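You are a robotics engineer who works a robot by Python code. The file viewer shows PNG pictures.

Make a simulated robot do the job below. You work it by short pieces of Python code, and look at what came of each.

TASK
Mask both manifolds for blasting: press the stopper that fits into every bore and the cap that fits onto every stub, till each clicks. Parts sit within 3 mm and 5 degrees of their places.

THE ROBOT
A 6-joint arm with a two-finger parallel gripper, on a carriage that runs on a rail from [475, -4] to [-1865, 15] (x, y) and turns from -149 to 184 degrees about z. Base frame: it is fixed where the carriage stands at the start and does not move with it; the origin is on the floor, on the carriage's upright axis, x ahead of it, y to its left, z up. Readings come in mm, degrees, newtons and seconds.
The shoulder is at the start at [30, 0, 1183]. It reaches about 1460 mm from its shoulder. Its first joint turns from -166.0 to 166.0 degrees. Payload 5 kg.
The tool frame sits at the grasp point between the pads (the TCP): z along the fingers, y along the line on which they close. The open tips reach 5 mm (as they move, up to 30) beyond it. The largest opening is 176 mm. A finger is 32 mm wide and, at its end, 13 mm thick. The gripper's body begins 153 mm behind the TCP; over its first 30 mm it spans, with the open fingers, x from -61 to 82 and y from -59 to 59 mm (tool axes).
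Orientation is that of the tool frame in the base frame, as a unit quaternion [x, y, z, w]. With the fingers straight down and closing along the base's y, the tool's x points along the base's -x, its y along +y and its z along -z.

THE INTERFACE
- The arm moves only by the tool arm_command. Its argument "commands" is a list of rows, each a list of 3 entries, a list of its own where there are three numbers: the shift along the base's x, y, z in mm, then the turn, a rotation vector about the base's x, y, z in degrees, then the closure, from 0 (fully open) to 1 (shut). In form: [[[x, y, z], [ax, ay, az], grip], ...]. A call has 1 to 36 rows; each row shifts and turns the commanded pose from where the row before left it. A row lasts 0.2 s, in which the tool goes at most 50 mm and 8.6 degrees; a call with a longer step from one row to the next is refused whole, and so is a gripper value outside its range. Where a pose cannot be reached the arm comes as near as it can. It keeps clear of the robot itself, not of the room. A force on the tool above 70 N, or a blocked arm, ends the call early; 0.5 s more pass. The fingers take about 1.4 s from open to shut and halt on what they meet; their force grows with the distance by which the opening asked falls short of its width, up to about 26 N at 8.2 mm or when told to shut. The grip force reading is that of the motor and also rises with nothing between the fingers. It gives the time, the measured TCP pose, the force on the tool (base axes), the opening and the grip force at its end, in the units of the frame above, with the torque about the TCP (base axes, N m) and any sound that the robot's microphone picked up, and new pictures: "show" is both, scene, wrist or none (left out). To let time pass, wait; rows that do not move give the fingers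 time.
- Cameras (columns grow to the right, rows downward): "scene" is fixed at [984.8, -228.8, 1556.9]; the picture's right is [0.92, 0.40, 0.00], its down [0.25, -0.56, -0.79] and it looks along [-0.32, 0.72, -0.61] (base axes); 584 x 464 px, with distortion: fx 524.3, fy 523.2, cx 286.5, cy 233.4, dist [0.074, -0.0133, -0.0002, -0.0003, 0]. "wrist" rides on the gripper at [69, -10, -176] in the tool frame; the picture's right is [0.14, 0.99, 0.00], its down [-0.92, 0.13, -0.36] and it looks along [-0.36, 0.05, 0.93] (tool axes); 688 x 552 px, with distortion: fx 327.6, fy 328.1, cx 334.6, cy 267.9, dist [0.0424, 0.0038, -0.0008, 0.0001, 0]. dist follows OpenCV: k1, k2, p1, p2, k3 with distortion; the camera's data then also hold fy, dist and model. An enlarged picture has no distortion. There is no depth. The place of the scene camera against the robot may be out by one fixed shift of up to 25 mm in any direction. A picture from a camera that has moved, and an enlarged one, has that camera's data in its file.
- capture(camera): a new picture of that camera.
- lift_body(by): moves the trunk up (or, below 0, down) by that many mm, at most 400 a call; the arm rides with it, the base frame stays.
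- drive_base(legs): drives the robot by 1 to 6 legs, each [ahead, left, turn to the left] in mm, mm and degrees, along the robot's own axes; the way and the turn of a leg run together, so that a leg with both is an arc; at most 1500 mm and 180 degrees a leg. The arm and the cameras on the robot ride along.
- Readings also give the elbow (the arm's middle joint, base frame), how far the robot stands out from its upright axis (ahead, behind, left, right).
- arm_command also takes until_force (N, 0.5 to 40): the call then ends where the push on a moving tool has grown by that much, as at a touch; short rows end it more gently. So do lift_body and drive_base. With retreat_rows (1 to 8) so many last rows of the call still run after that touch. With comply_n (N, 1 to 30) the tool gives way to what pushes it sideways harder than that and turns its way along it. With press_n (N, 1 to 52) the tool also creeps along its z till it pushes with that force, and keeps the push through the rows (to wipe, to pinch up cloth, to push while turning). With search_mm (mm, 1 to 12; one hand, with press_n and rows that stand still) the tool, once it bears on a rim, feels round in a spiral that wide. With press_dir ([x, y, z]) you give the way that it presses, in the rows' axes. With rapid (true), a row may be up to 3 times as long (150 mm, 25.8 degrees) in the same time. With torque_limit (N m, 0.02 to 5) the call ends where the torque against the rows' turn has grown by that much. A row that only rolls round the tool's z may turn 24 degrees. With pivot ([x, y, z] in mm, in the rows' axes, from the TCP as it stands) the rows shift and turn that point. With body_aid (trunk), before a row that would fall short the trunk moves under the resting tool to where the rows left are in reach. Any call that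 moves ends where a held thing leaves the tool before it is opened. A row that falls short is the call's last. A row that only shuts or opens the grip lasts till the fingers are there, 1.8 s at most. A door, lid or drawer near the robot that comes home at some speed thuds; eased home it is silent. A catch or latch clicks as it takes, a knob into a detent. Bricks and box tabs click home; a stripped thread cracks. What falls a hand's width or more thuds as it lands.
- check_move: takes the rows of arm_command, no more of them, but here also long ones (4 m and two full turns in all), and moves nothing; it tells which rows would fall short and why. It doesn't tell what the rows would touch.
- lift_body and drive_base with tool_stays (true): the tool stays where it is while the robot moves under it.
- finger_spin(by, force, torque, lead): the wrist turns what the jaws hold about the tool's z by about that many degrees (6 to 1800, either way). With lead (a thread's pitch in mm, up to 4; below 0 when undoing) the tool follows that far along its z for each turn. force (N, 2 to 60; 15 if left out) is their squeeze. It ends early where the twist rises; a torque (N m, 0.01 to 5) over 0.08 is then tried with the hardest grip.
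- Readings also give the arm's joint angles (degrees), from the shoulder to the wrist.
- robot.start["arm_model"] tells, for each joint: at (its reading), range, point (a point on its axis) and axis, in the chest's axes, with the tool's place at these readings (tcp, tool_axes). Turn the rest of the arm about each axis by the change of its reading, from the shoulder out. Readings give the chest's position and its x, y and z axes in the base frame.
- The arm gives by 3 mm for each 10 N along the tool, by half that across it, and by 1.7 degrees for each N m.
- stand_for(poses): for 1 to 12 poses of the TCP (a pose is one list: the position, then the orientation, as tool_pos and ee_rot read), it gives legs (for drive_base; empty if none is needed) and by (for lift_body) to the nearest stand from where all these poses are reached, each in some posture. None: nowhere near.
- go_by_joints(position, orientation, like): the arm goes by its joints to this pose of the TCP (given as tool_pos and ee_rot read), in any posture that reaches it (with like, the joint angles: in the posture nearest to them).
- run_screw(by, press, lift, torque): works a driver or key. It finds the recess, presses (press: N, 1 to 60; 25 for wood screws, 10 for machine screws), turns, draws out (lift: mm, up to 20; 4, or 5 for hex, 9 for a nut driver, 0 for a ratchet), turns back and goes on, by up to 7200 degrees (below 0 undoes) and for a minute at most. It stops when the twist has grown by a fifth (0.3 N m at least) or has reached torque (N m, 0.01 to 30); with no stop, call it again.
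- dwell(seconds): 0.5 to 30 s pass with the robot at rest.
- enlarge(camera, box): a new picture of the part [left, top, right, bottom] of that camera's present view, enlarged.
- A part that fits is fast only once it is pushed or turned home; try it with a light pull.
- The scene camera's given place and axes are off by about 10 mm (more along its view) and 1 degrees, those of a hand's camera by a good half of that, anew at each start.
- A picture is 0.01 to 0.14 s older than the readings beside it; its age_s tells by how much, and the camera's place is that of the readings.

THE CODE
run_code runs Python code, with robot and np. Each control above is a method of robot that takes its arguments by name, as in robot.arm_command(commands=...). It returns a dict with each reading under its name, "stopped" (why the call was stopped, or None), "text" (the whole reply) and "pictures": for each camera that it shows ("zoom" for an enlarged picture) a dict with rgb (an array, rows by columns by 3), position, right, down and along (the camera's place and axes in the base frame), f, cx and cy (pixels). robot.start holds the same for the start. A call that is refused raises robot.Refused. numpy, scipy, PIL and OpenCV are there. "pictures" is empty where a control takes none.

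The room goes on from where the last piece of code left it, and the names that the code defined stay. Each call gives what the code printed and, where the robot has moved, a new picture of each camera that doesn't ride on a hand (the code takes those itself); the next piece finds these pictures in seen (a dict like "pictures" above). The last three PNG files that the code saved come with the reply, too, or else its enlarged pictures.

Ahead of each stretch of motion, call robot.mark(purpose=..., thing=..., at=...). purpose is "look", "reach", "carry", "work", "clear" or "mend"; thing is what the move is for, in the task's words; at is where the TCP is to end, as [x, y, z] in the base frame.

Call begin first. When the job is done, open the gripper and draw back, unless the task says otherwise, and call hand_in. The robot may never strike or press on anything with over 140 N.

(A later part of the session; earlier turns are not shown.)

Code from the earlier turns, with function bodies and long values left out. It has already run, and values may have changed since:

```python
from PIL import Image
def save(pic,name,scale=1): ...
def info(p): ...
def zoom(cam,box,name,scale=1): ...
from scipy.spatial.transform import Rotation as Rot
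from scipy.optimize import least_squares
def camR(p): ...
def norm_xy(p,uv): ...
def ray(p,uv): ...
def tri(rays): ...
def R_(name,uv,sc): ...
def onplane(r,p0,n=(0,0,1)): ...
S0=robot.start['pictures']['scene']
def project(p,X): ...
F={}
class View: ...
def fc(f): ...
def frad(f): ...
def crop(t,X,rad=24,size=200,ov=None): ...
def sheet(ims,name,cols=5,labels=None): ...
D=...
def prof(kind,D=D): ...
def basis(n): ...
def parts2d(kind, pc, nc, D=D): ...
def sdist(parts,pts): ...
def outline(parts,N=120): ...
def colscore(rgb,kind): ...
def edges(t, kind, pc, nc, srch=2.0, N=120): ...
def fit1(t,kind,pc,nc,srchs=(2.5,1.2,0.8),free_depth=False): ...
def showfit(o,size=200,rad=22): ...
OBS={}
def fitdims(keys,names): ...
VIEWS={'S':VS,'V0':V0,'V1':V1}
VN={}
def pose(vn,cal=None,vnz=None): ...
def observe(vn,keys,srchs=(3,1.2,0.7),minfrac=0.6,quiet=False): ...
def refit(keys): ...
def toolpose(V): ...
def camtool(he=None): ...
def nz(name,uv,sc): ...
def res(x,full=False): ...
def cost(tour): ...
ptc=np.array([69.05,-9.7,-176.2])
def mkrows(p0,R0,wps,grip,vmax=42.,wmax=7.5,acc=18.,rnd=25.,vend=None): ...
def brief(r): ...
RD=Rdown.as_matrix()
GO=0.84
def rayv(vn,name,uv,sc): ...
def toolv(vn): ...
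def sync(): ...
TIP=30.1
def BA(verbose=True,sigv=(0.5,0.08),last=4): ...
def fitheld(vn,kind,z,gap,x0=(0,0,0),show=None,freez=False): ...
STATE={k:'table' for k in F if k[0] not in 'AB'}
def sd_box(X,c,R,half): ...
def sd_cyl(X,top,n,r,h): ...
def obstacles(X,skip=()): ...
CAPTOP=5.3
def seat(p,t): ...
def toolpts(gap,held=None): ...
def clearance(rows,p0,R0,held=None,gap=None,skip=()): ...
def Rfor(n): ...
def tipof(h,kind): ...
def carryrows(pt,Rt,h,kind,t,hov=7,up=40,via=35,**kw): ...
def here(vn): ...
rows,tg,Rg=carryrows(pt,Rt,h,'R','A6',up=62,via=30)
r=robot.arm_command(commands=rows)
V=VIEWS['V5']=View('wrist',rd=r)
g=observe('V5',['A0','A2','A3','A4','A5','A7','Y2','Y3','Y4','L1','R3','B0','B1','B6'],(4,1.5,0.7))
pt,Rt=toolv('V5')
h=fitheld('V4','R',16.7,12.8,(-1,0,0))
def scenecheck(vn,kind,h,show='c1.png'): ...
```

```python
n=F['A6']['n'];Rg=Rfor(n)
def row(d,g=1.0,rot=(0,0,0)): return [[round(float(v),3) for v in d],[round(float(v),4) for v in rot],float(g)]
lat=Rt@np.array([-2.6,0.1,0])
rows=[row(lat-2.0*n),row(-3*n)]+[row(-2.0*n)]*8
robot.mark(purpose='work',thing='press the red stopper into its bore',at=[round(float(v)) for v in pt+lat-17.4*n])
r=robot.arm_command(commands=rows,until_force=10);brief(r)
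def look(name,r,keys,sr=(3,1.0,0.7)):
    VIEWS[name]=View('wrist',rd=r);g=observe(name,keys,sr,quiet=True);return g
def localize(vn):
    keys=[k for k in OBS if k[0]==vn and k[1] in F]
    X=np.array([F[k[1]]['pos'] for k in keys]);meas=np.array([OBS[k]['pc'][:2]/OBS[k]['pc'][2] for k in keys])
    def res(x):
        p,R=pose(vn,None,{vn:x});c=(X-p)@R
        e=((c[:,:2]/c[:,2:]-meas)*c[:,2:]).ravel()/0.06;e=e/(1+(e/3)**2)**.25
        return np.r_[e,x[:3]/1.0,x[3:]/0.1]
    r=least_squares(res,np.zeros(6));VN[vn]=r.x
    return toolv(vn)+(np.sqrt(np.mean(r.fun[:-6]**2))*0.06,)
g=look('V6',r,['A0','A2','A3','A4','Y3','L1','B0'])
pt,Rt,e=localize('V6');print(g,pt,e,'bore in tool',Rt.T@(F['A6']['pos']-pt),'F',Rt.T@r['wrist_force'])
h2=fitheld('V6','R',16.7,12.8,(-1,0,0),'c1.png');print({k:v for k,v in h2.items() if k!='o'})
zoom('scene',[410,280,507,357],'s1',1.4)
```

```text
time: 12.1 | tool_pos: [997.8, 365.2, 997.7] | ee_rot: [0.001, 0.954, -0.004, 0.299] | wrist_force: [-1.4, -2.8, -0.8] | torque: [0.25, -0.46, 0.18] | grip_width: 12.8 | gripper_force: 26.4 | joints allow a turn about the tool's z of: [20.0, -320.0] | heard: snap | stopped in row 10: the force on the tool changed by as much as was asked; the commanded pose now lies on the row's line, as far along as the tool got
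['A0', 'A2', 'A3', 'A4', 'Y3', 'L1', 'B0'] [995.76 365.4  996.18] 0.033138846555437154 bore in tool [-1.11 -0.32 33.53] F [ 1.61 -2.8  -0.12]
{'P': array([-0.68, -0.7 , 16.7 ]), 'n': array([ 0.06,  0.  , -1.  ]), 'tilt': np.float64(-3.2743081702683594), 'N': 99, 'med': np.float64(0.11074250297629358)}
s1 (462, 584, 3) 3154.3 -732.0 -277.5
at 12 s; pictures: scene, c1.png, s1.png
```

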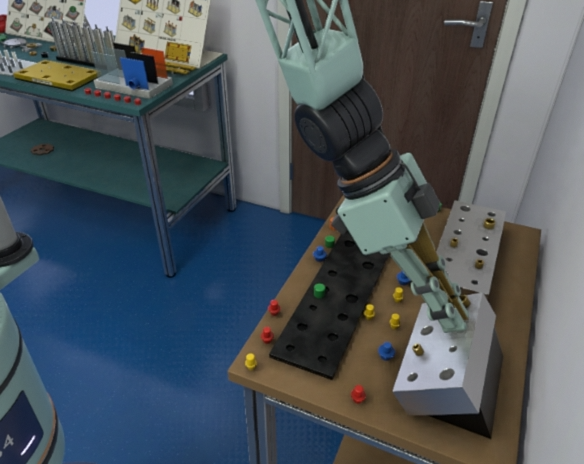

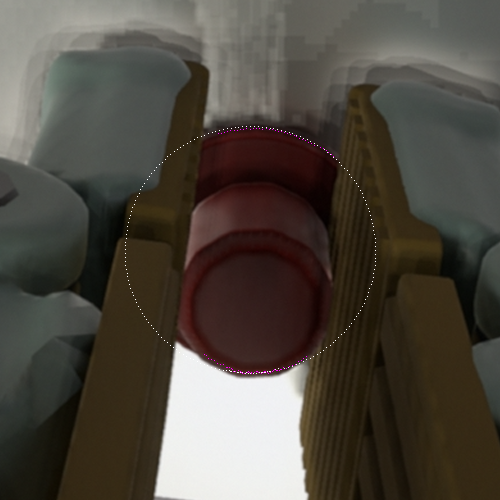

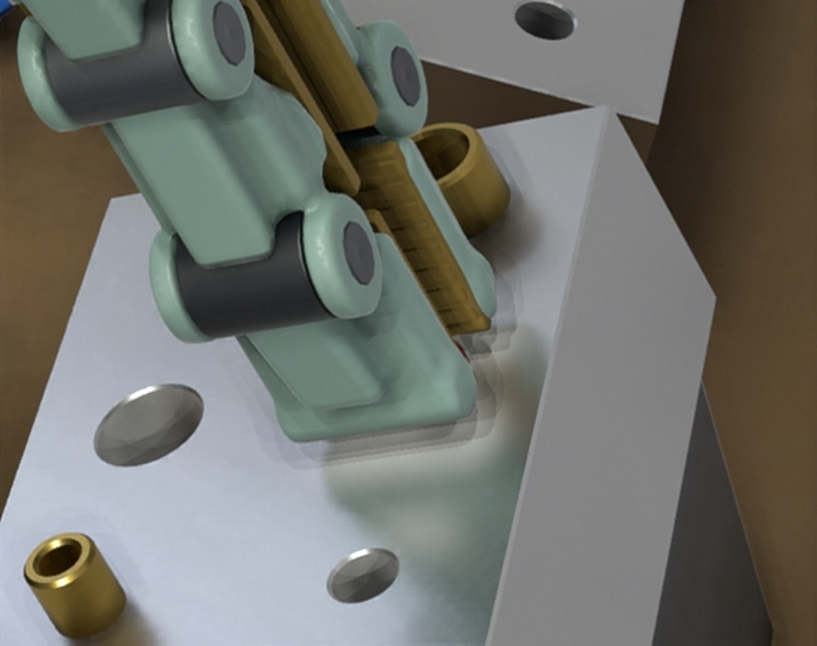

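```python
robot.mark(purpose='work',thing='check the red stopper with a light pull',at=[round(float(v)) for v in pt+1.3*n])
r=robot.arm_command(commands=[row(1.3*n),row([0,0,0]),row([0,0,0])]);brief(r)
g=look('V7',r,['A0','A2','A3','A4','Y3','L1','B0'])
pt,Rt,e=localize('V7');print(g,pt,e,'bore in tool',Rt.T@(F['A6']['pos']-pt),'F',Rt.T@r['wrist_force'])
print(r.keys())
```

```text
time: 12.7 | tool_pos: [997.9, 365.6, 997.9] | ee_rot: [0.003, 0.957, -0.011, 0.291] | wrist_force: [4.0, -1.6, 4.1] | mean force: [2.45, -3.34, -1.12] | torque: [-0.12, -0.09, 0.0] | grip_width: 12.8 | gripper_force: 25.5 | joints allow a turn about the tool's z of: [20.0, -320.0]
['A2', 'A3', 'A4', 'Y3', 'B0'] [996.89 365.77 995.79] 0.21330672355661037 bore in tool [-0.91 -0.46 32.56] F [-5.6  -1.63 -1.15]
dict_keys(['stopped', 'text', 'time', 'tool_pos', 'ee_rot', 'wrist_force', 'mean force', 'torque', 'grip_width', 'gripper_force', 'joint angles', 'elbow', "joints allow a turn about the tool's z of", 'trunk travel left (down, up)', 'robot x, y, heading', 'stands out', 'chest position', 'chest axes', 'pictures'])
at 13 s; pictures: scene, 165_zoom.png, 166_zoom.png, 167_zoom.png
```

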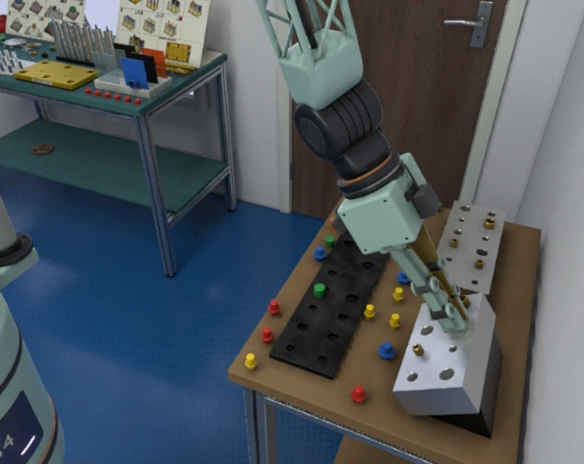

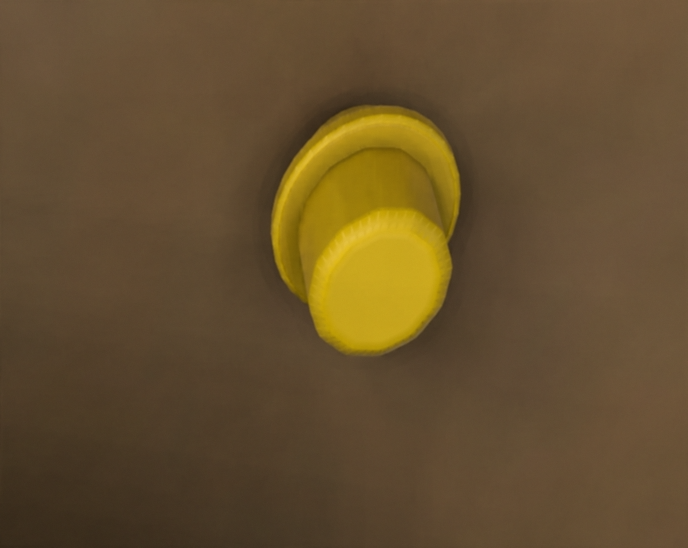

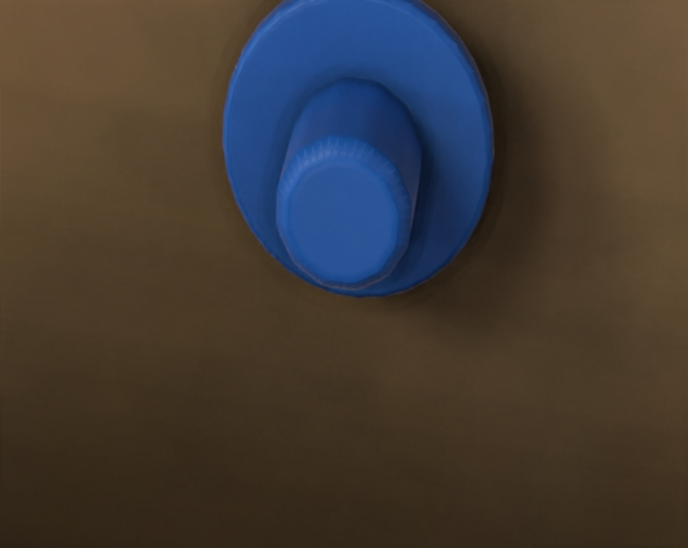

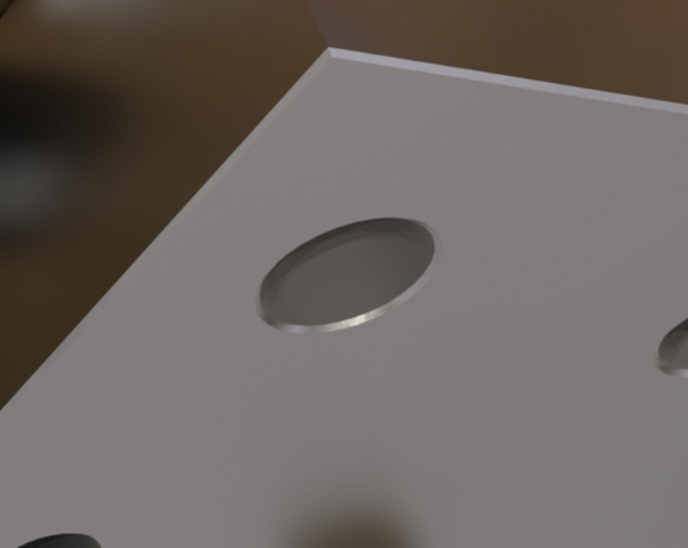

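```python
c=robot.capture(camera='wrist');print(c['text']);print(c.keys());print(info(c['pictures']['wrist']),info(VIEWS['V7'].full))
for t in VIEWS['V7'].tiles: print(t['position'],np.round(t['along'],4).tolist())
print(np.round(VIEWS['V6'].full['along'],4).tolist(),VIEWS['V6'].full['position'])
for k in list(OBS):
    if k[0]=='V7': del OBS[k]
g=look('V7',r,['A0','A2','A3','A4','Y3','L1','B0'],(5,2,0.7))
pt,Rt,e=localize('V7');print(g,pt,e,'bore in tool',Rt.T@(F['A6']['pos']-pt),Rot.from_matrix(Rt@Rg.T).as_rotvec(degrees=True))
h2=fitheld('V7','R',16.7,12.8,(-1,0,0),'c1.png');print({k:v for k,v in h2.items() if k!='o'})
```

```text
taken
dict_keys(['stopped', 'text', 'taken', 'pictures'])
{'position': array([ 840.8,  361.4, 1104.5]), 'right': array([-0.1 ,  0.99, -0.09]), 'down': array([0.57, 0.14, 0.81]), 'along': array([ 0.82,  0.03, -0.58]), 'f': 327.6, 'cx': 334.6, 'cy': 267.9, 'fy': 328.1, 'dist': array([ 0.04,  0.  , -0.  ,  0.  ,  0.  ]), 'model': 'radial', 'age_s': 0.119} {'position': array([ 840.8,  361.4, 1104.5]), 'right': array([-0.1 ,  0.99, -0.09]), 'down': array([0.57, 0.14, 0.81]), 'along': array([ 0.82,  0.03, -0.58]), 'f': 327.6, 'cx': 334.6, 'cy': 267.9, 'fy': 328.1, 'dist': array([ 0.04,  0.  , -0.  ,  0.  ,  0.  ]), 'model': 'radial', 'age_s': 0.119}
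[ 840.8  361.4 1104.5] [0.8169, 0.0299, -0.5759]
[ 840.8  361.4 1104.5] [0.8169, 0.0299, -0.5759]
[ 840.8  361.4 1104.5] [0.8169, 0.0299, -0.5759]
[ 840.8  361.4 1104.5] [0.8169, 0.0299, -0.5759]
[ 840.8  361.4 1104.5] [0.8169, 0.0299, -0.5759]
[ 840.8  361.4 1104.5] [0.8169, 0.0299, -0.5759]
[ 840.8  361.4 1104.5] [0.8169, 0.0299, -0.5759]
[0.8265, 0.0443, -0.5612] [ 839.5  356.5 1101.8]
['A0', 'A2', 'A3', 'A4', 'Y3', 'L1', 'B0'] [997.06 365.73 995.54] 0.21206489196921482 bore in tool [-0.84 -0.43 32.26] [-0.49  0.97 -0.16]
{'P': array([-0.71, -0.6 , 16.7 ]), 'n': array([ 0.05,  0.  , -1.  ]), 'tilt': np.float64(-3.0842483641452416), 'N': 103, 'med': np.float64(0.09139207247583178)}
at 13 s; pictures: c1.png
```

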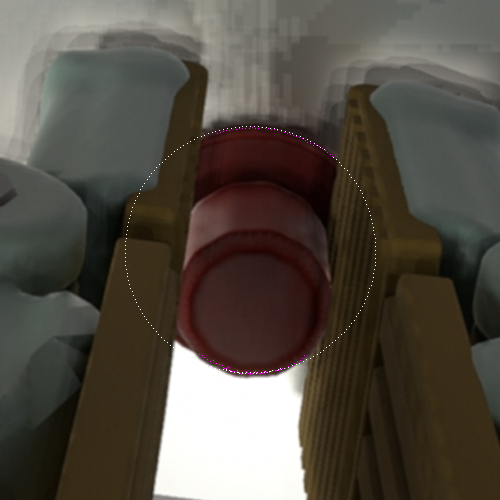

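```python
for k in list(OBS):
    if k[0] in('V7',): del OBS[k]
robot.mark(purpose='clear',thing='red stopper',at=[997,365,997])
r=robot.arm_command(commands=[row([0,0,0],GO)]);brief(r)
STATE['R4']='A6'
g=look('V8',r,['A0','A2','A3','A4','Y3','L1','B0'],(4,1.5,0.7))
pt,Rt,e=localize('V8');print(g,pt,e,'bore in tool',Rt.T@(F['A6']['pos']-pt),Rot.from_matrix(Rt@Rg.T).as_rotvec(degrees=True))
def seatcheck(vn,p,t,V=None,show=None):
    V=V or VIEWS[vn];pp,R=pose(vn);Rn=camR(V.full);n=F[t]['n'];top=seat(p,t);kind=p[0]
    tl=V.tile(V.full['position']+Rn@((top-9*n-pp)@R),20);nc=n@R;x=np.zeros(1)
    Dn=dict(D)
    if kind in 'YRL': Dn.update(H=D['hs']+D['tf']+.01,ht=0.005,dr=0)
    sv=dict(D);D.update(Dn)
    try:
        for sr in(2.5,1.2,0.7):
            c=(top+x[0]*n-pp)@R;pts,n0=edges(tl,kind,c,nc,sr)
            if len(pts)<10: return None
            r=least_squares(lambda x:sdist(parts2d(kind,(top+x[0]*n-pp)@R,nc),pts)*c[2],x,loss='soft_l1',f_scale=.08);x=r.x
        o=dict(t=tl,pc=(top+x[0]*n-pp)@R,nc=nc,pts=pts,kind=kind);im=showfit(o,300,22)
    finally: D.update(sv)
    if show: Image.fromarray(im).save(show)
    return dict(proud=round(float(x[0]),2),frac=round(len(pts)/n0,2),med=round(float(np.median(abs(r.fun))),2),im=im)
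s_=seatcheck('V8','R4','A6',show='c1.png');print({k:v for k,v in s_.items() if k!='im'})
def grasp_pose(p):
    if p[0] in 'GO': return F[p]['pos']+[0,0,-12+TIP]
    return F[p]['pos']+[0,0,-D['hs']+3+TIP]
GAP={'Y':28,'R':28,'L':28,'G':34,'O':40}
def gval(gap): return round(1-gap/176,3)
def reachrows(pt,Rt,p,g0,back=28,via=30,**kw):
    tg=grasp_pose(p);g1=gval(GAP[p[0]])
    return mkrows(pt,Rt,[(pt-Rt[:,2]*back,Rt),(tg+[0,0,via],RD),(tg,RD)],lambda s:g0 if s<0.25 else g1,**kw),tg
for back,via in((28,30),(35,40)):
    rows,tg=reachrows(pt,Rt,'R2',GO,back,via);print(len(rows),clearance(rows,pt,Rt))
```

```text
time: 14.4 | tool_pos: [995.7, 365.7, 998.0] | ee_rot: [0.002, 0.956, -0.009, 0.292] | wrist_force: [0.5, 0.5, -0.9] | mean force: [0.04, 0.13, 0.37] | torque: [-0.01, -0.02, 0.0] | grip_width: 27.4 | gripper_force: 0.0 | joints allow a turn about the tool's z of: [20.0, -320.0] | heard: pop
['A0', 'A2', 'A3', 'A4', 'Y3', 'L1', 'B0'] [995.35 365.94 997.44] 0.0447780395550773 bore in tool [-1.18 -0.41 34.8 ] [-0.69  0.95 -0.42]
{'proud': 0.09, 'frac': 0.95, 'med': 0.15}
10 [(5.7, 'R4'), (8.2, 'R4'), (25.5, 'R4'), (43.5, 'A1'), (55.7, 'Y2'), (50.3, 'G1'), (41.8, 'G1'), (22.2, 'R2'), (7.6, 'R2'), (4.3, 'R2')]
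11 [(5.5, 'R4'), (8.1, 'R4'), (26.0, 'R4'), (47.8, 'A1'), (61.5, 'A1'), (63.9, 'Y2'), (50.7, 'G1'), (41.9, 'R2'), (24.6, 'R2'), (7.6, 'R2'), (4.3, 'R2')]
at 14 s; pictures: scene, c1.png
```

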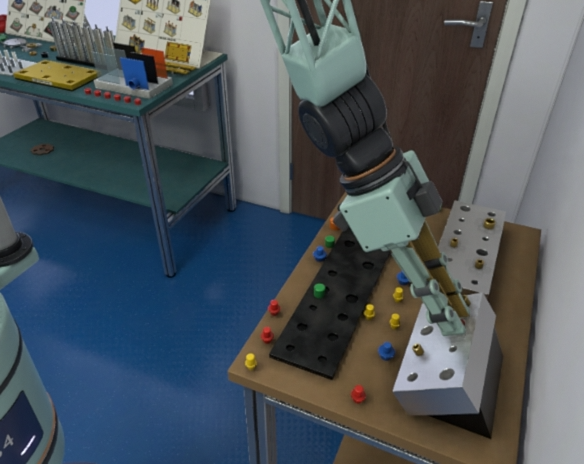

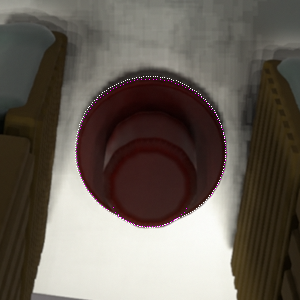

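```python
def localize(vn,sp=1.5,sr=0.3):
    keys=[k for k in OBS if k[0]==vn and k[1] in F]
    X=np.array([F[k[1]]['pos'] for k in keys]);meas=np.array([OBS[k]['pc'][:2]/OBS[k]['pc'][2] for k in keys])
    def res(x):
        p,R=pose(vn,None,{vn:x});c=(X-p)@R
        e=((c[:,:2]/c[:,2:]-meas)*c[:,2:]).ravel()/0.06;e=e/(1+(e/3)**2)**.25
        return np.r_[e,x[:3]/sp,x[3:]/sr]
    r=least_squares(res,np.zeros(6));VN[vn]=r.x
    return toolv(vn)+(np.sqrt(np.mean(r.fun[:-6]**2))*0.06,)
observe('V7',['A0','A2','A3','A4','Y3','L1','B0'],(3,1,0.7))
for v in('V5','V6','V7','V8'):
    p_,R_t,e=localize(v,5,2)
    print(v,p_,round(e,3),'bore',R_t.T@(F['A6']['pos']-p_),'rot',Rot.from_matrix(R_t@Rg.T).as_rotvec(degrees=True),'read rot',Rot.from_matrix(toolpose(VIEWS[v])[1]@Rg.T).as_rotvec(degrees=True),VIEWS[v].rd['joint angles'])
for k in list(OBS):
    if k[0] in('V7',): del OBS[k]
zoom('wrist',[275,215,390,307],'pad2',1.3)
zoom('scene',[410,280,507,357],'s1',1.4)
```

```text
V5 [ 983.92  365.33 1009.06] 0.027 bore [-3.59 -0.21 50.86] rot [-0.1   0.32  0.14] read rot [-0.    0.29  0.13] [-39.4, 32.1, 0.0, 127.3, -109.1, 22.4, 143.8]
V6 [995.7  365.41 996.2 ] 0.032 bore [-1.12 -0.33 33.58] rot [-0.18  0.17  0.09] read rot [-0.02  0.22 -0.07] [-38.7, 33.8, 0.0, 126.4, -111.4, 22.6, 145.9]
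V7 [997.   365.61 996.06] 0.149 bore [-1.11 -0.43 32.71] rot [-0.32  1.88 -0.06] read rot [-0.77  1.21 -0.56] [-38.9, 33.8, 0.0, 125.4, -105.4, 22.1, 140.0]
V8 [995.2  365.93 997.47] 0.04 bore [-1.19 -0.42 34.92] rot [-0.68  0.8  -0.41] read rot [-0.72  1.02 -0.5 ] [-38.9, 33.7, 0.0, 125.6, -106.5, 22.2, 141.0]
pad2 (548, 688, 3) 1954.5 356.4 314.7
s1 (462, 584, 3) 3154.3 -732.0 -277.5
at 14 s; pictures: pad2.png, s1.png
```

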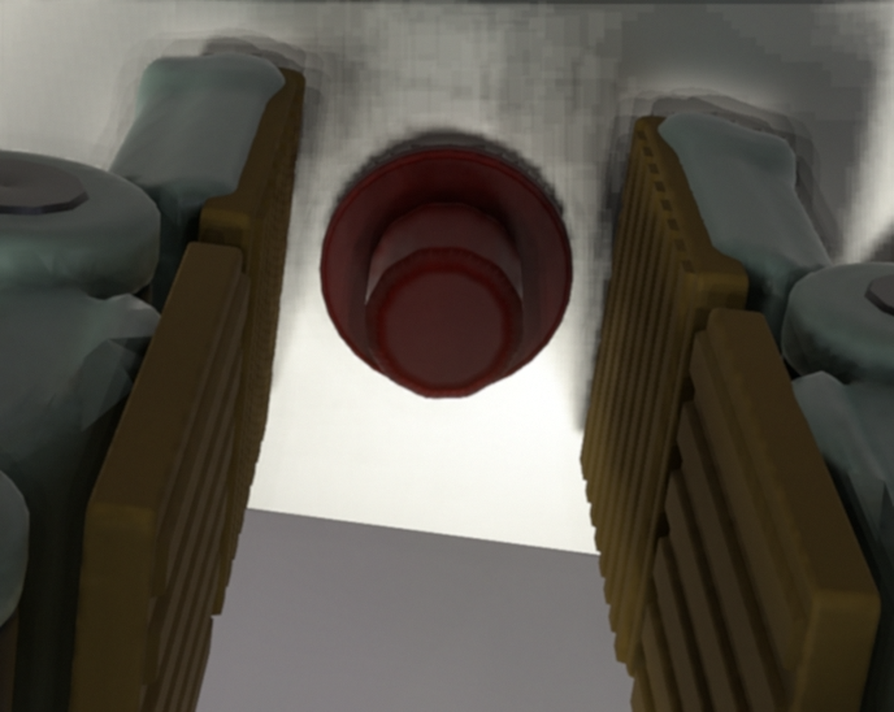

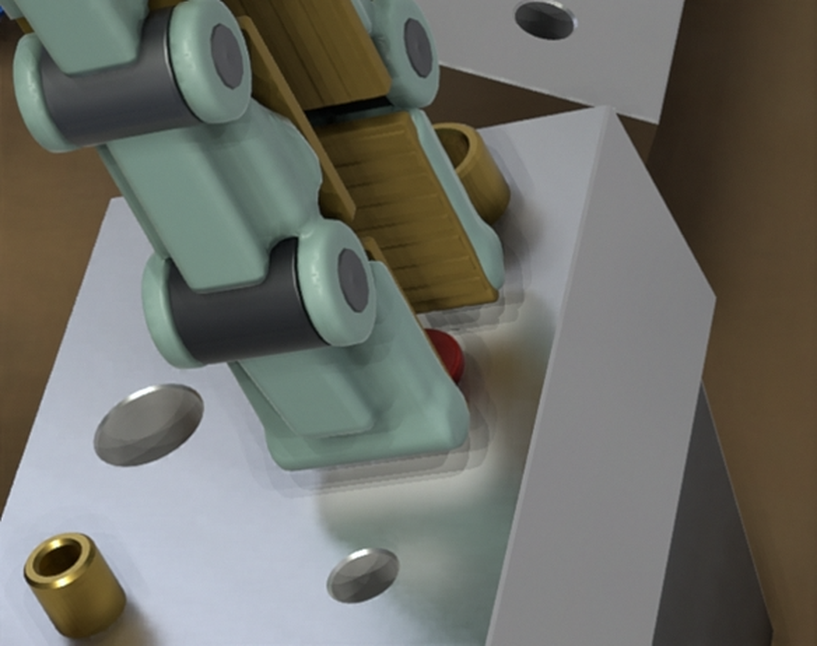

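```python
pt,Rt,e=localize('V8')
tg=F['A6']['pos']-Rg@np.array([-0.8,-0.3,33.8])
rv=Rot.from_matrix(Rg@Rt.T).as_rotvec(degrees=True);print(tg-pt,rv)
robot.mark(purpose='mend',thing='red stopper that popped loose',at=[round(float(v)) for v in tg])
r=robot.arm_command(commands=[row(tg-pt,GO,rv),row([0,0,0],0.88),row([0,0,0],1.0)]);brief(r);print(r['joint angles'])
g=look('V9',r,['A0','A2','A3','A4','Y3','L1','B0'],(4,1.5,0.7))
pt,Rt,e=localize('V9');print(g,pt,e,'bore in tool',Rt.T@(F['A6']['pos']-pt),Rot.from_matrix(Rt@Rg.T).as_rotvec(degrees=True))
robot.mark(purpose='mend',thing='lift the red stopper clear of its bore',at=[round(float(v)) for v in tg+15*n])
r=robot.arm_command(commands=[row(1.0*n),row(2*n)]+[row(4*n)]*3,until_force=3);brief(r);print(r['joint angles'])
g=look('V10',r,['A0','A2','A3','A4','Y3','L1','B0'],(4,1.5,0.7))
pt,Rt,e=localize('V10');print(g,pt,e,'bore in tool',Rt.T@(F['A6']['pos']-pt),Rot.from_matrix(Rt@Rg.T).as_rotvec(degrees=True))
zoom('wrist',[275,215,390,307],'pad2',1.3)
zoom('scene',[410,280,507,357],'s1',1.4)
```

```text
[ 0.51 -0.61 -0.96] [ 0.68 -0.85  0.41]
time: 15.5 | tool_pos: [996.0, 365.0, 996.5] | ee_rot: [-0.002, 0.952, 0.003, 0.307] | wrist_force: [-1.1, -1.6, 0.2] | mean force: [-0.41, -1.2, 0.72] | torque: [-0.06, 0.03, -0.01] | grip_width: 12.7 | gripper_force: 26.4 | joints allow a turn about the tool's z of: [20.0, -320.0]
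[-38.7, 33.8, 0.0, 127.3, -116.4, 23.3, 150.5]
['A0', 'A2', 'A3', 'A4', 'Y3', 'L1', 'B0'] [994.75 365.2  996.11] 0.03576770104679136 bore in tool [-1.36 -0.62 34.08] [ 0.49 -0.83  0.59]
time: 17.0 | tool_pos: [992.5, 365.6, 1001.8] | ee_rot: [-0.002, 0.952, 0.003, 0.307] | wrist_force: [-0.9, -1.5, -1.5] | torque: [-0.07, 0.02, 0.02] | grip_width: 12.7 | gripper_force: 25.5 | joints allow a turn about the tool's z of: [20.0, -320.0] | stopped in row 5: the force on the tool changed by as much as was asked; the commanded pose now lies on the row's line, as far along as the tool got
[-38.9, 33.2, 0.0, 127.5, -115.4, 23.1, 149.6]
['A0', 'A2', 'A3', 'A4', 'Y3', 'L1', 'B0'] [ 991.43  365.11 1001.43] 0.02468614266490875 bore in tool [-1.02 -0.56 40.33] [ 0.49 -0.71  0.57]
pad2 (548, 688, 3) 1954.5 356.4 314.7
s1 (462, 584, 3) 3154.3 -732.0 -277.5
at 17 s; pictures: scene, pad2.png, s1.png
```

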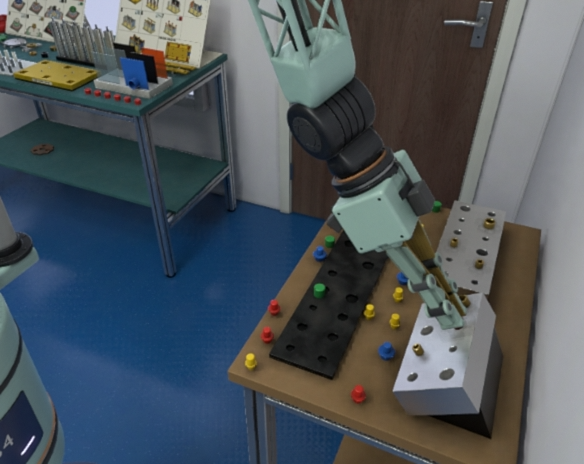

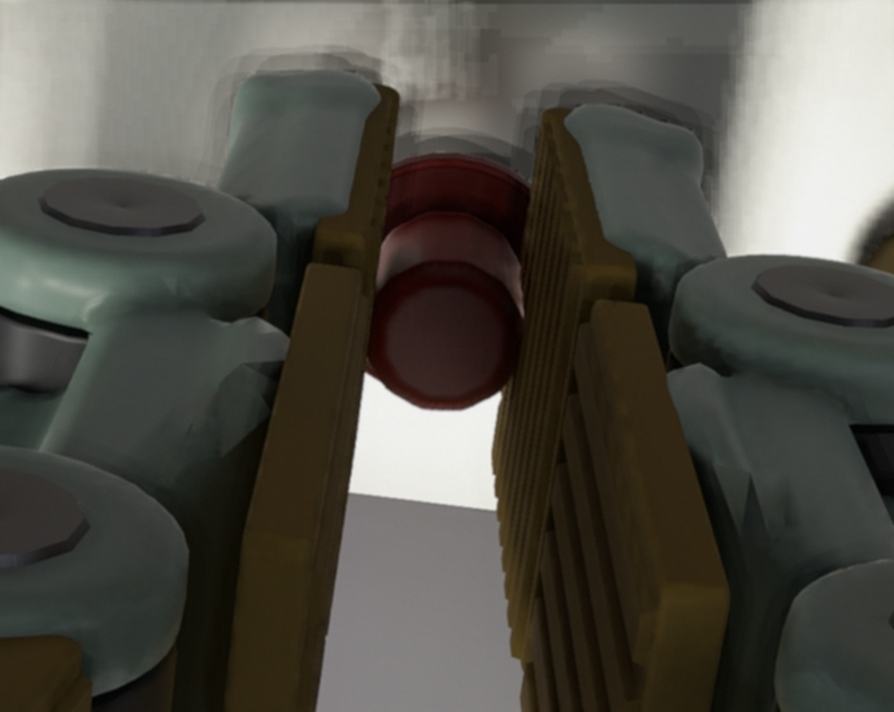

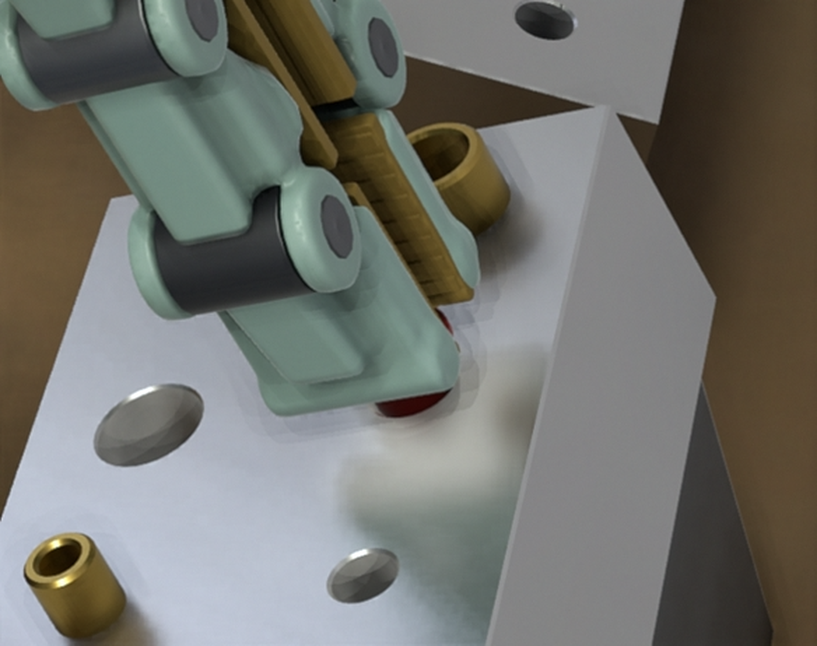

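```python
b=Rt.T@(F['A6']['pos']-pt)
rv=np.array([-0.5,0.65,-0.55])
piv=Rt@np.array([-1.1,-0.4,45.5])
robot.mark(purpose='mend',thing='lift the red stopper clear of its bore',at=[round(float(v)) for v in pt+8*n])
r=robot.arm_command(commands=[row(4*n,1,rv/2),row(4*n,1,rv/2)],pivot=[float(v) for v in piv]);brief(r);print(r['joint angles'])
g=look('V11',r,['A0','A2','A3','A4','Y3','L1','B0'],(4,1.5,0.7))
pt,Rt,e=localize('V11');print(g,pt,e,'bore in tool',Rt.T@(F['A6']['pos']-pt),Rot.from_matrix(Rt@Rg.T).as_rotvec(degrees=True))
h=dict(P=np.array([-1.2,-0.35,17.0]),n=np.array([0,0,-1.]))
print(scenecheck('V11','R',h))
```

```text
time: 17.7 | tool_pos: [989.2, 368.5, 1009.7] | ee_rot: [0.001, 0.953, 0.0, 0.302] | wrist_force: [-0.9, -0.7, 0.0] | torque: [0.01, 0.03, -0.01] | grip_width: 12.7 | gripper_force: 25.2 | joints allow a turn about the tool's z of: [30.0, -320.0]
[-39.2, 32.5, 0.0, 127.2, -111.1, 22.7, 145.8]
['A0', 'A2', 'A3', 'A4', 'Y3', 'L1', 'B0'] [ 987.97  366.18 1008.26] 0.028964875469331477 bore in tool [-0.19 -1.34 47.9 ] [ 0.32 -0.31  0.11]
{'dx': np.float64(-0.4329824596452772), 'dz': np.float64(-1.3171512721583727), 'N': 65, 'med': np.float64(0.04810542458124011)}
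at 18 s; pictures: scene, c1.png
```

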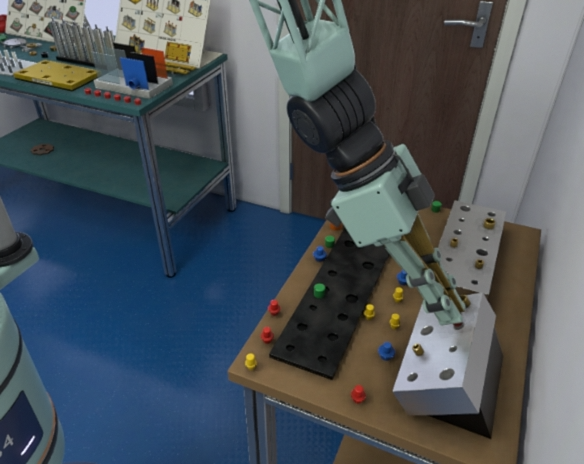

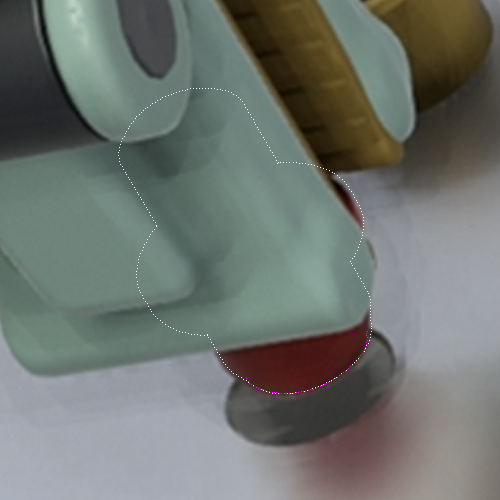

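```python
for v in('V2','V3','V4','V5','V6','V8','V9','V10','V11'):
    V=VIEWS[v];p_,R_t=toolv(v);pr,Rr=toolpose(V);pcam=V.full['position']-Rr@ptc
    print(v,'read-vis',pr-p_,'camread-vis',pcam-p_,'rot',Rot.from_matrix(Rr@R_t.T).as_rotvec(degrees=True),V.full['age_s'],sorted(set(t['age_s'] for t in V.tiles)))
c=robot.capture(camera='wrist')['pictures']['wrist'];print(info(c),np.abs(c['rgb'].astype(float)-V.full['rgb']).mean())
print(seen['scene']['age_s'])
h2=fitheld('V11','R',17,12.8,(-1,0,0),'c1.png');print({k:v for k,v in h2.items() if k!='o'})
```

```text
V2 read-vis [ 0.13 -0.01  0.03] camread-vis [-0.83 -0.97 -0.25] rot [-0.06  0.02  0.06] 0.105 [0.105]
V3 read-vis [-0.03  1.37  0.83] camread-vis [-0.19  0.47 -0.19] rot [ 0.02  0.02 -0.02] 0.093 [0.093]
V4 read-vis [0.72 1.   0.57] camread-vis [-0.09  0.49 -0.32] rot [ 0.01  0.05 -0.02] 0.097 [0.097]
V5 read-vis [0.68 0.37 1.24] camread-vis [ 1.69 -0.44  0.62] rot [ 0.1  -0.03 -0.02] 0.12 [0.12]
V6 read-vis [ 2.1  -0.21  1.5 ] camread-vis [ 0.96 -0.59  0.07] rot [ 0.17  0.05 -0.16] 0.1 [0.1]
V8 read-vis [ 0.45 -0.23  0.54] camread-vis [0.08 0.01 0.13] rot [-0.04  0.17 -0.09] 0.092 [0.092]
V9 read-vis [ 1.25 -0.2   0.39] camread-vis [ 0.79  1.36 -0.27] rot [ 0.02  0.08 -0.02] 0.096 [0.096]
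V10 read-vis [1.07 0.49 0.37] camread-vis [ 1.6  -0.05  0.25] rot [-0.14 -0.03 -0.11] 0.114 [0.114]
V11 read-vis [1.23 2.32 1.44] camread-vis [1.26 0.44 0.73] rot [-0.06 -0.01 -0.  ] 0.104 [0.104]
{'position': array([ 831.1,  357.3, 1113. ]), 'right': array([-0.11,  0.99, -0.08]), 'down': array([0.54, 0.13, 0.83]), 'along': array([ 0.83,  0.05, -0.55]), 'f': 327.6, 'cx': 334.6, 'cy': 267.9, 'fy': 328.1, 'dist': array([ 0.04,  0.  , -0.  ,  0.  ,  0.  ]), 'model': 'radial', 'age_s': 0.104} 4.127343486686889
0.118
{'P': array([-1.35, -0.52, 17.  ]), 'n': array([ 0.05,  0.  , -1.  ]), 'tilt': np.float64(-2.61440741427281), 'N': 100, 'med': np.float64(0.10831312761542392)}
at 18 s; pictures: c1.png
```

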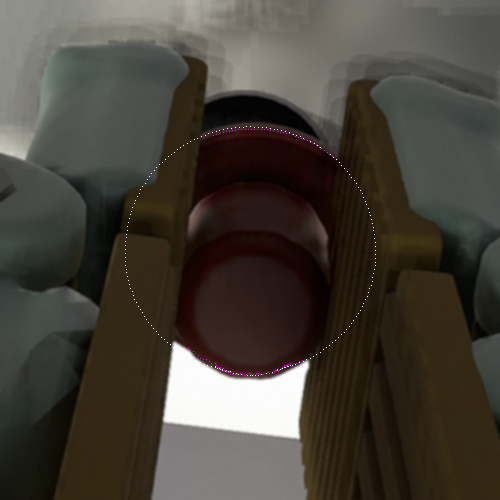

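```python
lat=Rt@np.array([1.44,-1.0,0])
rows=[row(lat-1.5*n),row(-3.5*n),row(-4*n),row(-4*n),row(-3*n),row(-2*n),row(-1.6*n)]
robot.mark(purpose='work',thing='press the red stopper into its bore',at=[round(float(v)) for v in pt+lat-15.1*n])
r=robot.arm_command(commands=rows,until_force=24);brief(r);print(r['joint angles'])
def status(name,r,t,keys):
    g=look(name,r,keys,(4,1.5,0.7));pt,Rt,e=localize(name)
    print(name,len(g),'e %.2f'%e,pt,t,'in tool',Rt.T@(F[t]['pos']-pt),'rot',Rot.from_matrix(Rt@Rfor(F[t]['n']).T).as_rotvec(degrees=True),'F',Rt.T@r['wrist_force'],'T',Rt.T@r['torque'])
    return pt,Rt
pt,Rt=status('V12',r,'A6',['A0','A2','A3','A4','Y3','B0'])
h2=fitheld('V12','R',16,12.8,(-1,0,0),'c1.png');print({k:v for k,v in h2.items() if k!='o'})
```

```text
time: 19.4 | tool_pos: [997.6, 365.1, 995.5] | ee_rot: [0.002, 0.954, -0.005, 0.301] | wrist_force: [-0.9, 0.8, 14.5] | torque: [-0.28, 0.18, -0.13] | grip_width: 12.7 | gripper_force: 25.6 | joints allow a turn about the tool's z of: [20.0, -320.0] | heard: snap
[-38.8, 34.0, 0.0, 126.4, -111.7, 23.0, 146.3]
V12 6 e 0.07 [995.72 365.2  995.21] A6 in tool [-1.23 -0.38 32.77] rot [ 0.32 -0.61  0.16] F [ -7.7    0.8  -12.32] T [ 0.3   0.18 -0.06]
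{'P': array([-1.06, -0.42, 16.  ]), 'n': array([ 0.05,  0.  , -1.  ]), 'tilt': np.float64(-2.7478864916078543), 'N': 89, 'med': np.float64(0.08645910000547384)}
at 19 s; pictures: scene, c1.png
```

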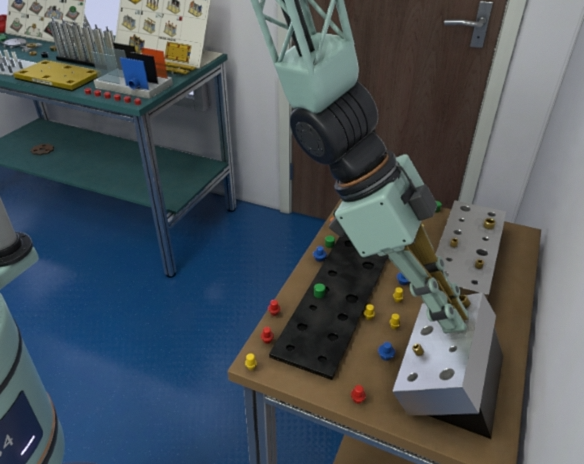

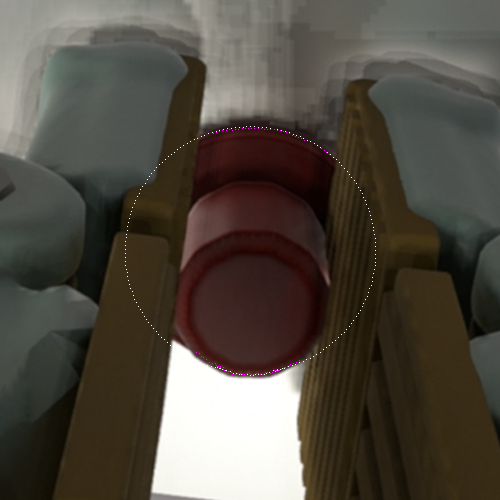

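```python
robot.mark(purpose='clear',thing='red stopper',at=[round(float(v)) for v in pt+2*n])
r=robot.arm_command(commands=[row(3.2*n,GO),row(2.0*n,GO)]);brief(r);print(r['joint angles'])
pt,Rt=status('V13',r,'A6',['A0','A2','A3','A4','Y3','B0'])
s_=seatcheck('V13','R4','A6',show='c1.png');print({k:v for k,v in s_.items() if k!='im'})
```

```text
time: 20.3 | tool_pos: [996.1, 364.6, 996.2] | ee_rot: [0.003, 0.954, -0.001, 0.301] | wrist_force: [-0.3, 0.0, 0.2] | torque: [0.01, -0.02, 0.0] | grip_width: 27.7 | gripper_force: 0.0 | joints allow a turn about the tool's z of: [20.0, -320.0]
[-38.7, 33.8, 0.0, 126.8, -113.3, 22.9, 148.0]
V13 6 e 0.02 [994.59 364.35 995.22] A6 in tool [-2.38  0.61 33.42] rot [ 0.24 -0.21 -0.14] F [ 0.13 -0.   -0.34] T [-0.01 -0.02  0.01]
{'proud': -0.04, 'frac': 0.98, 'med': 0.13}
at 20 s; pictures: scene, c1.png
```

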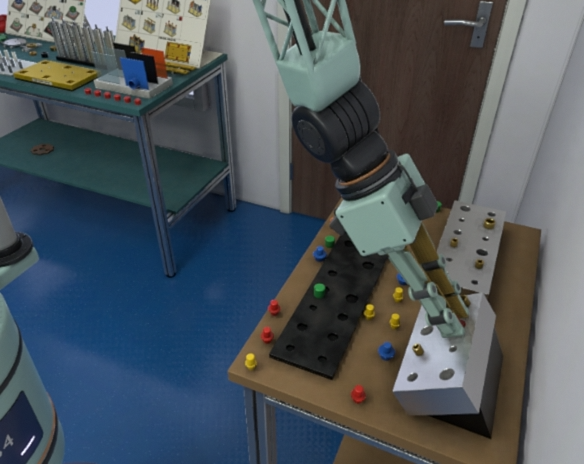

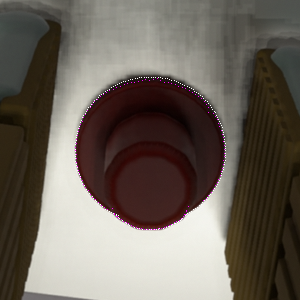

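```python
CMD=[pt.copy(),Rt.copy()]
LOG=[]
def move(rows,**kw):
    r=robot.arm_command(commands=rows,**kw)
    for w_ in rows:
        CMD[0]=CMD[0]+np.array(w_[0]);CMD[1]=Rot.from_rotvec(w_[1],degrees=True).as_matrix()@CMD[1]
    if r['stopped']: print('STOPPED',r['stopped'])
    t=r['text'].split('\n');print(' | '.join(l for l in t if l.startswith(('time','tool_pos','wrist_force','mean force','grip_w','gripper_f','heard','stopped','torque'))))
    return r
def heard(r): return ' '.join(l for l in r['text'].split('\n') if l.startswith('heard'))
def visible(V,vn,gap,maxn=7,extra=()):
    # features that are in the picture and not behind the fingers
    p,R=pose(vn);pt,Rt=toolv(vn);pc,Rc=camtool();out=[]
    for k,f in F.items():
        if k in STATE and STATE[k]!='table': continue
        if k not in STATE and k in STATE.values(): continue
        c=(fc(f)-p)@R
        if c[2]<60: continue
        u,v=c[0]/c[2]*327.6+334.6,c[1]/c[2]*327.6+267.9;m=20*327.6/c[2]
        if not(m<u<688-m and m<v<455-m): continue
        d=Rt.T@(fc(f)-pt)-pc;hid=False
        for z,hx,y0,y1 in((30,16,0,13),(10,17,0,14),(-10,21,0,28),(-35,19,0,22),(-60,21,0,32),(-90,19,0,34),(-120,19,0,36)):
            s=(z-pc[2])/d[2];q=pc+d*s;mm=(14 if f['kind'][0]!='h' else 12)*s
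            if abs(q[0])<hx+mm and gap/2+y0-mm<abs(q[1])<gap/2+y1+mm: hid=True
        if not hid: out.append((c[2]*(0.8 if f['kind'][0]=='h' else 1.3 if f['kind'][0]=='s' else 1)+0.3*np.hypot(c[0],c[1]),k))
    return [k for _,k in sorted(out)[:maxn]]+[k for k in extra]
NV=[13]
def see(r,tag,gap,extra=(),maxn=6,free=True):
    NV[0]+=1;vn='V%d'%NV[0];V=VIEWS[vn]=View('wrist',rd=r)
    ks=list(dict.fromkeys(visible(V,vn,gap,maxn,extra)));g=observe(vn,ks,(4,1.5,0.7),quiet=True)
    if len(g)<3: print('few features',ks,g)
    pt,Rt,e=localize(vn)
    dp=pt-CMD[0];dr=Rot.from_matrix(Rt@CMD[1].T).as_rotvec(degrees=True)
    LOG.append(dict(vn=vn,tag=tag,cmd=CMD[0].copy(),cmdR=CMD[1].copy(),dp=dp,dr=dr,free=free))
    print(vn,tag,g,'e %.3f'%e,'pos',pt,'minus cmd',dp,'rot',dr)
    return vn,pt,Rt
NAME={'Y':'small yellow stopper','R':'medium red stopper','L':'large blue stopper','G':'small green cap','O':'large orange cap'}
def ri(v): return [int(round(float(x))) for x in v]
def reach(p,g0,back=30,via=35,still=0,off=np.zeros(3)):
    tg=grasp_pose(p)-off;g1=gval(GAP[p[0]])
    for add in(0,10,20,35,50):
        rows=mkrows(CMD[0],CMD[1],[(CMD[0]-CMD[1][:,2]*(back+add),CMD[1]),(tg+[0,0,via+add],RD),(tg,RD)],lambda s:g0 if s<0.25 else g1)
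        cl=clearance(rows,CMD[0],CMD[1]);mid=[c[0] for c in cl[3:-3]]
        if min(c[0] for c in cl)>2 and (not mid or min(mid)>14):break
    else: raise RuntimeError(cl)
    print('reach',p,len(rows),'rows, add',add,'clear',[c[0] for c in cl])
    rows+=[row([0,0,0],g1)]*still
    ck=robot.check_move(commands=rows)['text']
    if 'every row is in reach' not in ck: raise RuntimeError(ck)
    robot.mark(purpose='reach',thing=NAME[p[0]],at=ri(tg))
    return move(rows)
r=reach('R2',GO)
vn,pt,Rt=see(r,'grasp',28,['R2'])
print('piece in tool',Rt.T@(F['R2']['pos']-pt))
save(VIEWS[vn].full,'w1.png',1.2)
```

```text
reach R2 10 rows, add 0 clear [4.4, 7.5, 25.8, 44.3, 57.8, 51.7, 44.8, 25.1, 7.6, 4.3]
time: 22.9 | tool_pos: [714.7, 356.6, 924.5] | wrist_force: [-0.5, -0.2, -0.3] | torque: [-0.01, 0.0, 0.03] | grip_width: 27.7 | gripper_force: 0.1
V14 grasp ['Y1', 'L4', 'G2', 'R2'] e 0.035 pos [715.97 357.81 926.16] minus cmd [1.61 1.02 1.11] rot [-0.3  -0.32  0.13]
piece in tool [ 1.73 -0.91 19.77]
at 23 s; pictures: scene, w1.png
```

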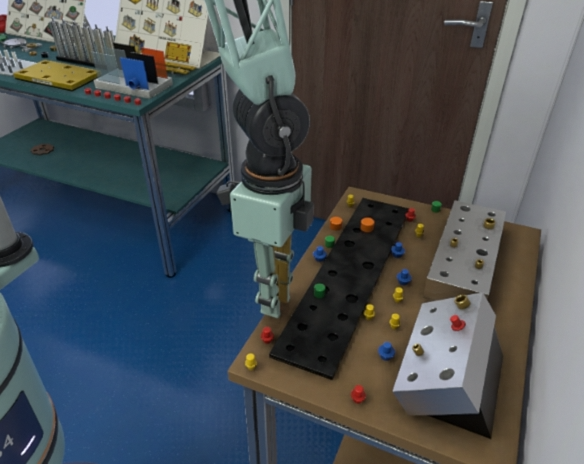

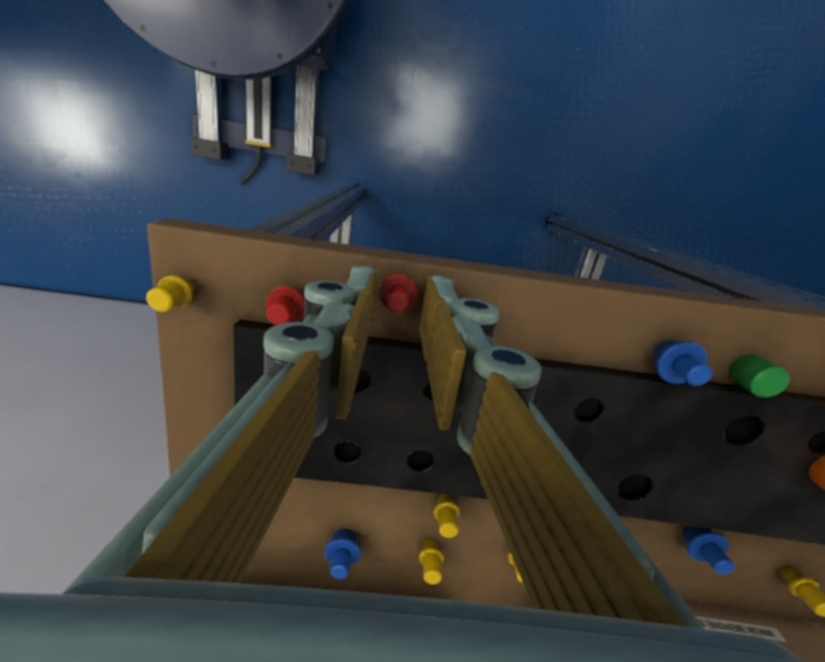

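```python
HELD={}
def grip(p,shift=(0,0,0)):
    w_=2*(D['rs'] if p[0] in 'YRL' else D['r'+p[0]]);g0=gval(GAP[p[0]])
    robot.mark(purpose='reach',thing=NAME[p[0]],at=ri(CMD[0]+shift))
    rows=[row(shift,g0+0.03),row([0,0,0],1.0)] if np.linalg.norm(shift)>0 else [row([0,0,0],1.0)]
    r=move(rows);STATE[p]='held'
    if abs(r['grip_width']-w_)>2: raise RuntimeError('grip width %.1f'%r['grip_width'])
    return r,w_
def measure_held(p,r,w_):
    vn,pt,Rt=see(r,'gripped',w_)
    c=Rt.T@(F[p]['pos']-pt);h=fitheld(vn,p[0],c[2],w_,(c[0],0,0),'c1.png')
    print('piece was at',c,'fit',None if h is None else (h['P'],round(h['tilt'],2),h['N'],round(h['med'],3)))
    HELD.update(p=p,w=w_,P=np.array([c[0],-0.3,c[2]]),n=np.array([0,0,-1.]),fit=h,vn=vn)
    return h
def carry(p,t,hov=6,still=2,off=np.zeros(3)):
    n=F[t]['n'];R=Rfor(n);kind=p[0];tip=tipof(HELD,kind);tg=F[t]['pos']+n*hov-R@tip-off
    for up,via in((35,25),(45,30),(60,30),(75,35),(90,40),(110,45),(130,55)):
        rows=mkrows(CMD[0],CMD[1],[(CMD[0]+[0,0,up],CMD[1]),(tg+n*via,R),(tg,R)],1.0)
        cl=clearance(rows,CMD[0],CMD[1],(kind,HELD['P'][2]),HELD['w']);mid=[c[0] for c in cl[2:-2]]
        if min(c[0] for c in cl[1:])>3 and (not mid or min(mid)>14):break
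    else: raise RuntimeError(cl)
    print('carry',p,t,len(rows),'rows, up',up,'clear',[c[0] for c in cl])
    rows+=[row([0,0,0],1.0)]*still
    ck=robot.check_move(commands=rows)['text']
    if 'every row is in reach' not in ck: raise RuntimeError(ck)
    robot.mark(purpose='carry',thing=NAME[kind]+' to its '+('stub' if kind in 'GO' else 'bore'),at=ri(tg))
    return move(rows)
r,w_=grip('R2');h=measure_held('R2',r,w_)
r=carry('R2','B3')
vn,pt,Rt=see(r,'hover',w_,maxn=8)
print('bore in tool',Rt.T@(F['B3']['pos']-pt),'tip',tipof(HELD,'R'))
print(scenecheck(vn,'R',HELD,'c2.png'))
save(VIEWS[vn].full,'w1.png',1.2)
```

```text
time: 23.4 | tool_pos: [714.5, 356.6, 924.5] | wrist_force: [0.7, 0.2, -0.7] | mean force: [-0.13, 0.29, -0.16] | torque: [-0.02, 0.02, -0.01] | grip_width: 12.9 | gripper_force: 25.6
V15 gripped ['Y1', 'L4', 'G2'] e 0.028 pos [715.55 357.96 925.32] minus cmd [1.19 1.17 0.27] rot [0.16 0.08 0.1 ]
piece was at [ 1.16 -1.22 18.93] fit (array([ 1.46, -0.33, 18.93]), np.float64(-1.11), 99, np.float64(0.043))
carry R2 B3 14 rows, up 45 clear [2.3, 16.3, 32.2, 22.9, 24.4, 34.9, 51.0, 47.6, 45.8, 36.7, 26.9, 24.5, 16.2, 6.1]
time: 26.8 | tool_pos: [975.8, 660.3, 982.7] | wrist_force: [-0.3, -0.7, 0.7] | mean force: [0.1, 0.14, -0.4] | torque: [0.03, -0.01, 0.02] | grip_width: 12.9 | gripper_force: 25.2
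V16 hover ['B1', 'B5', 'B0', 'B6', 'L3', 'Y6', 'R5', 'L2'] e 0.053 pos [977.43 659.07 982.7 ] minus cmd [1.13 0.27 1.76] rot [0.32 0.12 0.16]
bore in tool [ 2.18 -0.87 55.33] tip [ 1.16 -0.3  47.58]
{'dx': np.float64(-0.036230184015383596), 'dz': np.float64(-0.46359630164720755), 'N': 76, 'med': np.float64(0.06263017864977377)}
at 27 s; pictures: scene, c1.png, c2.png, w1.png
```

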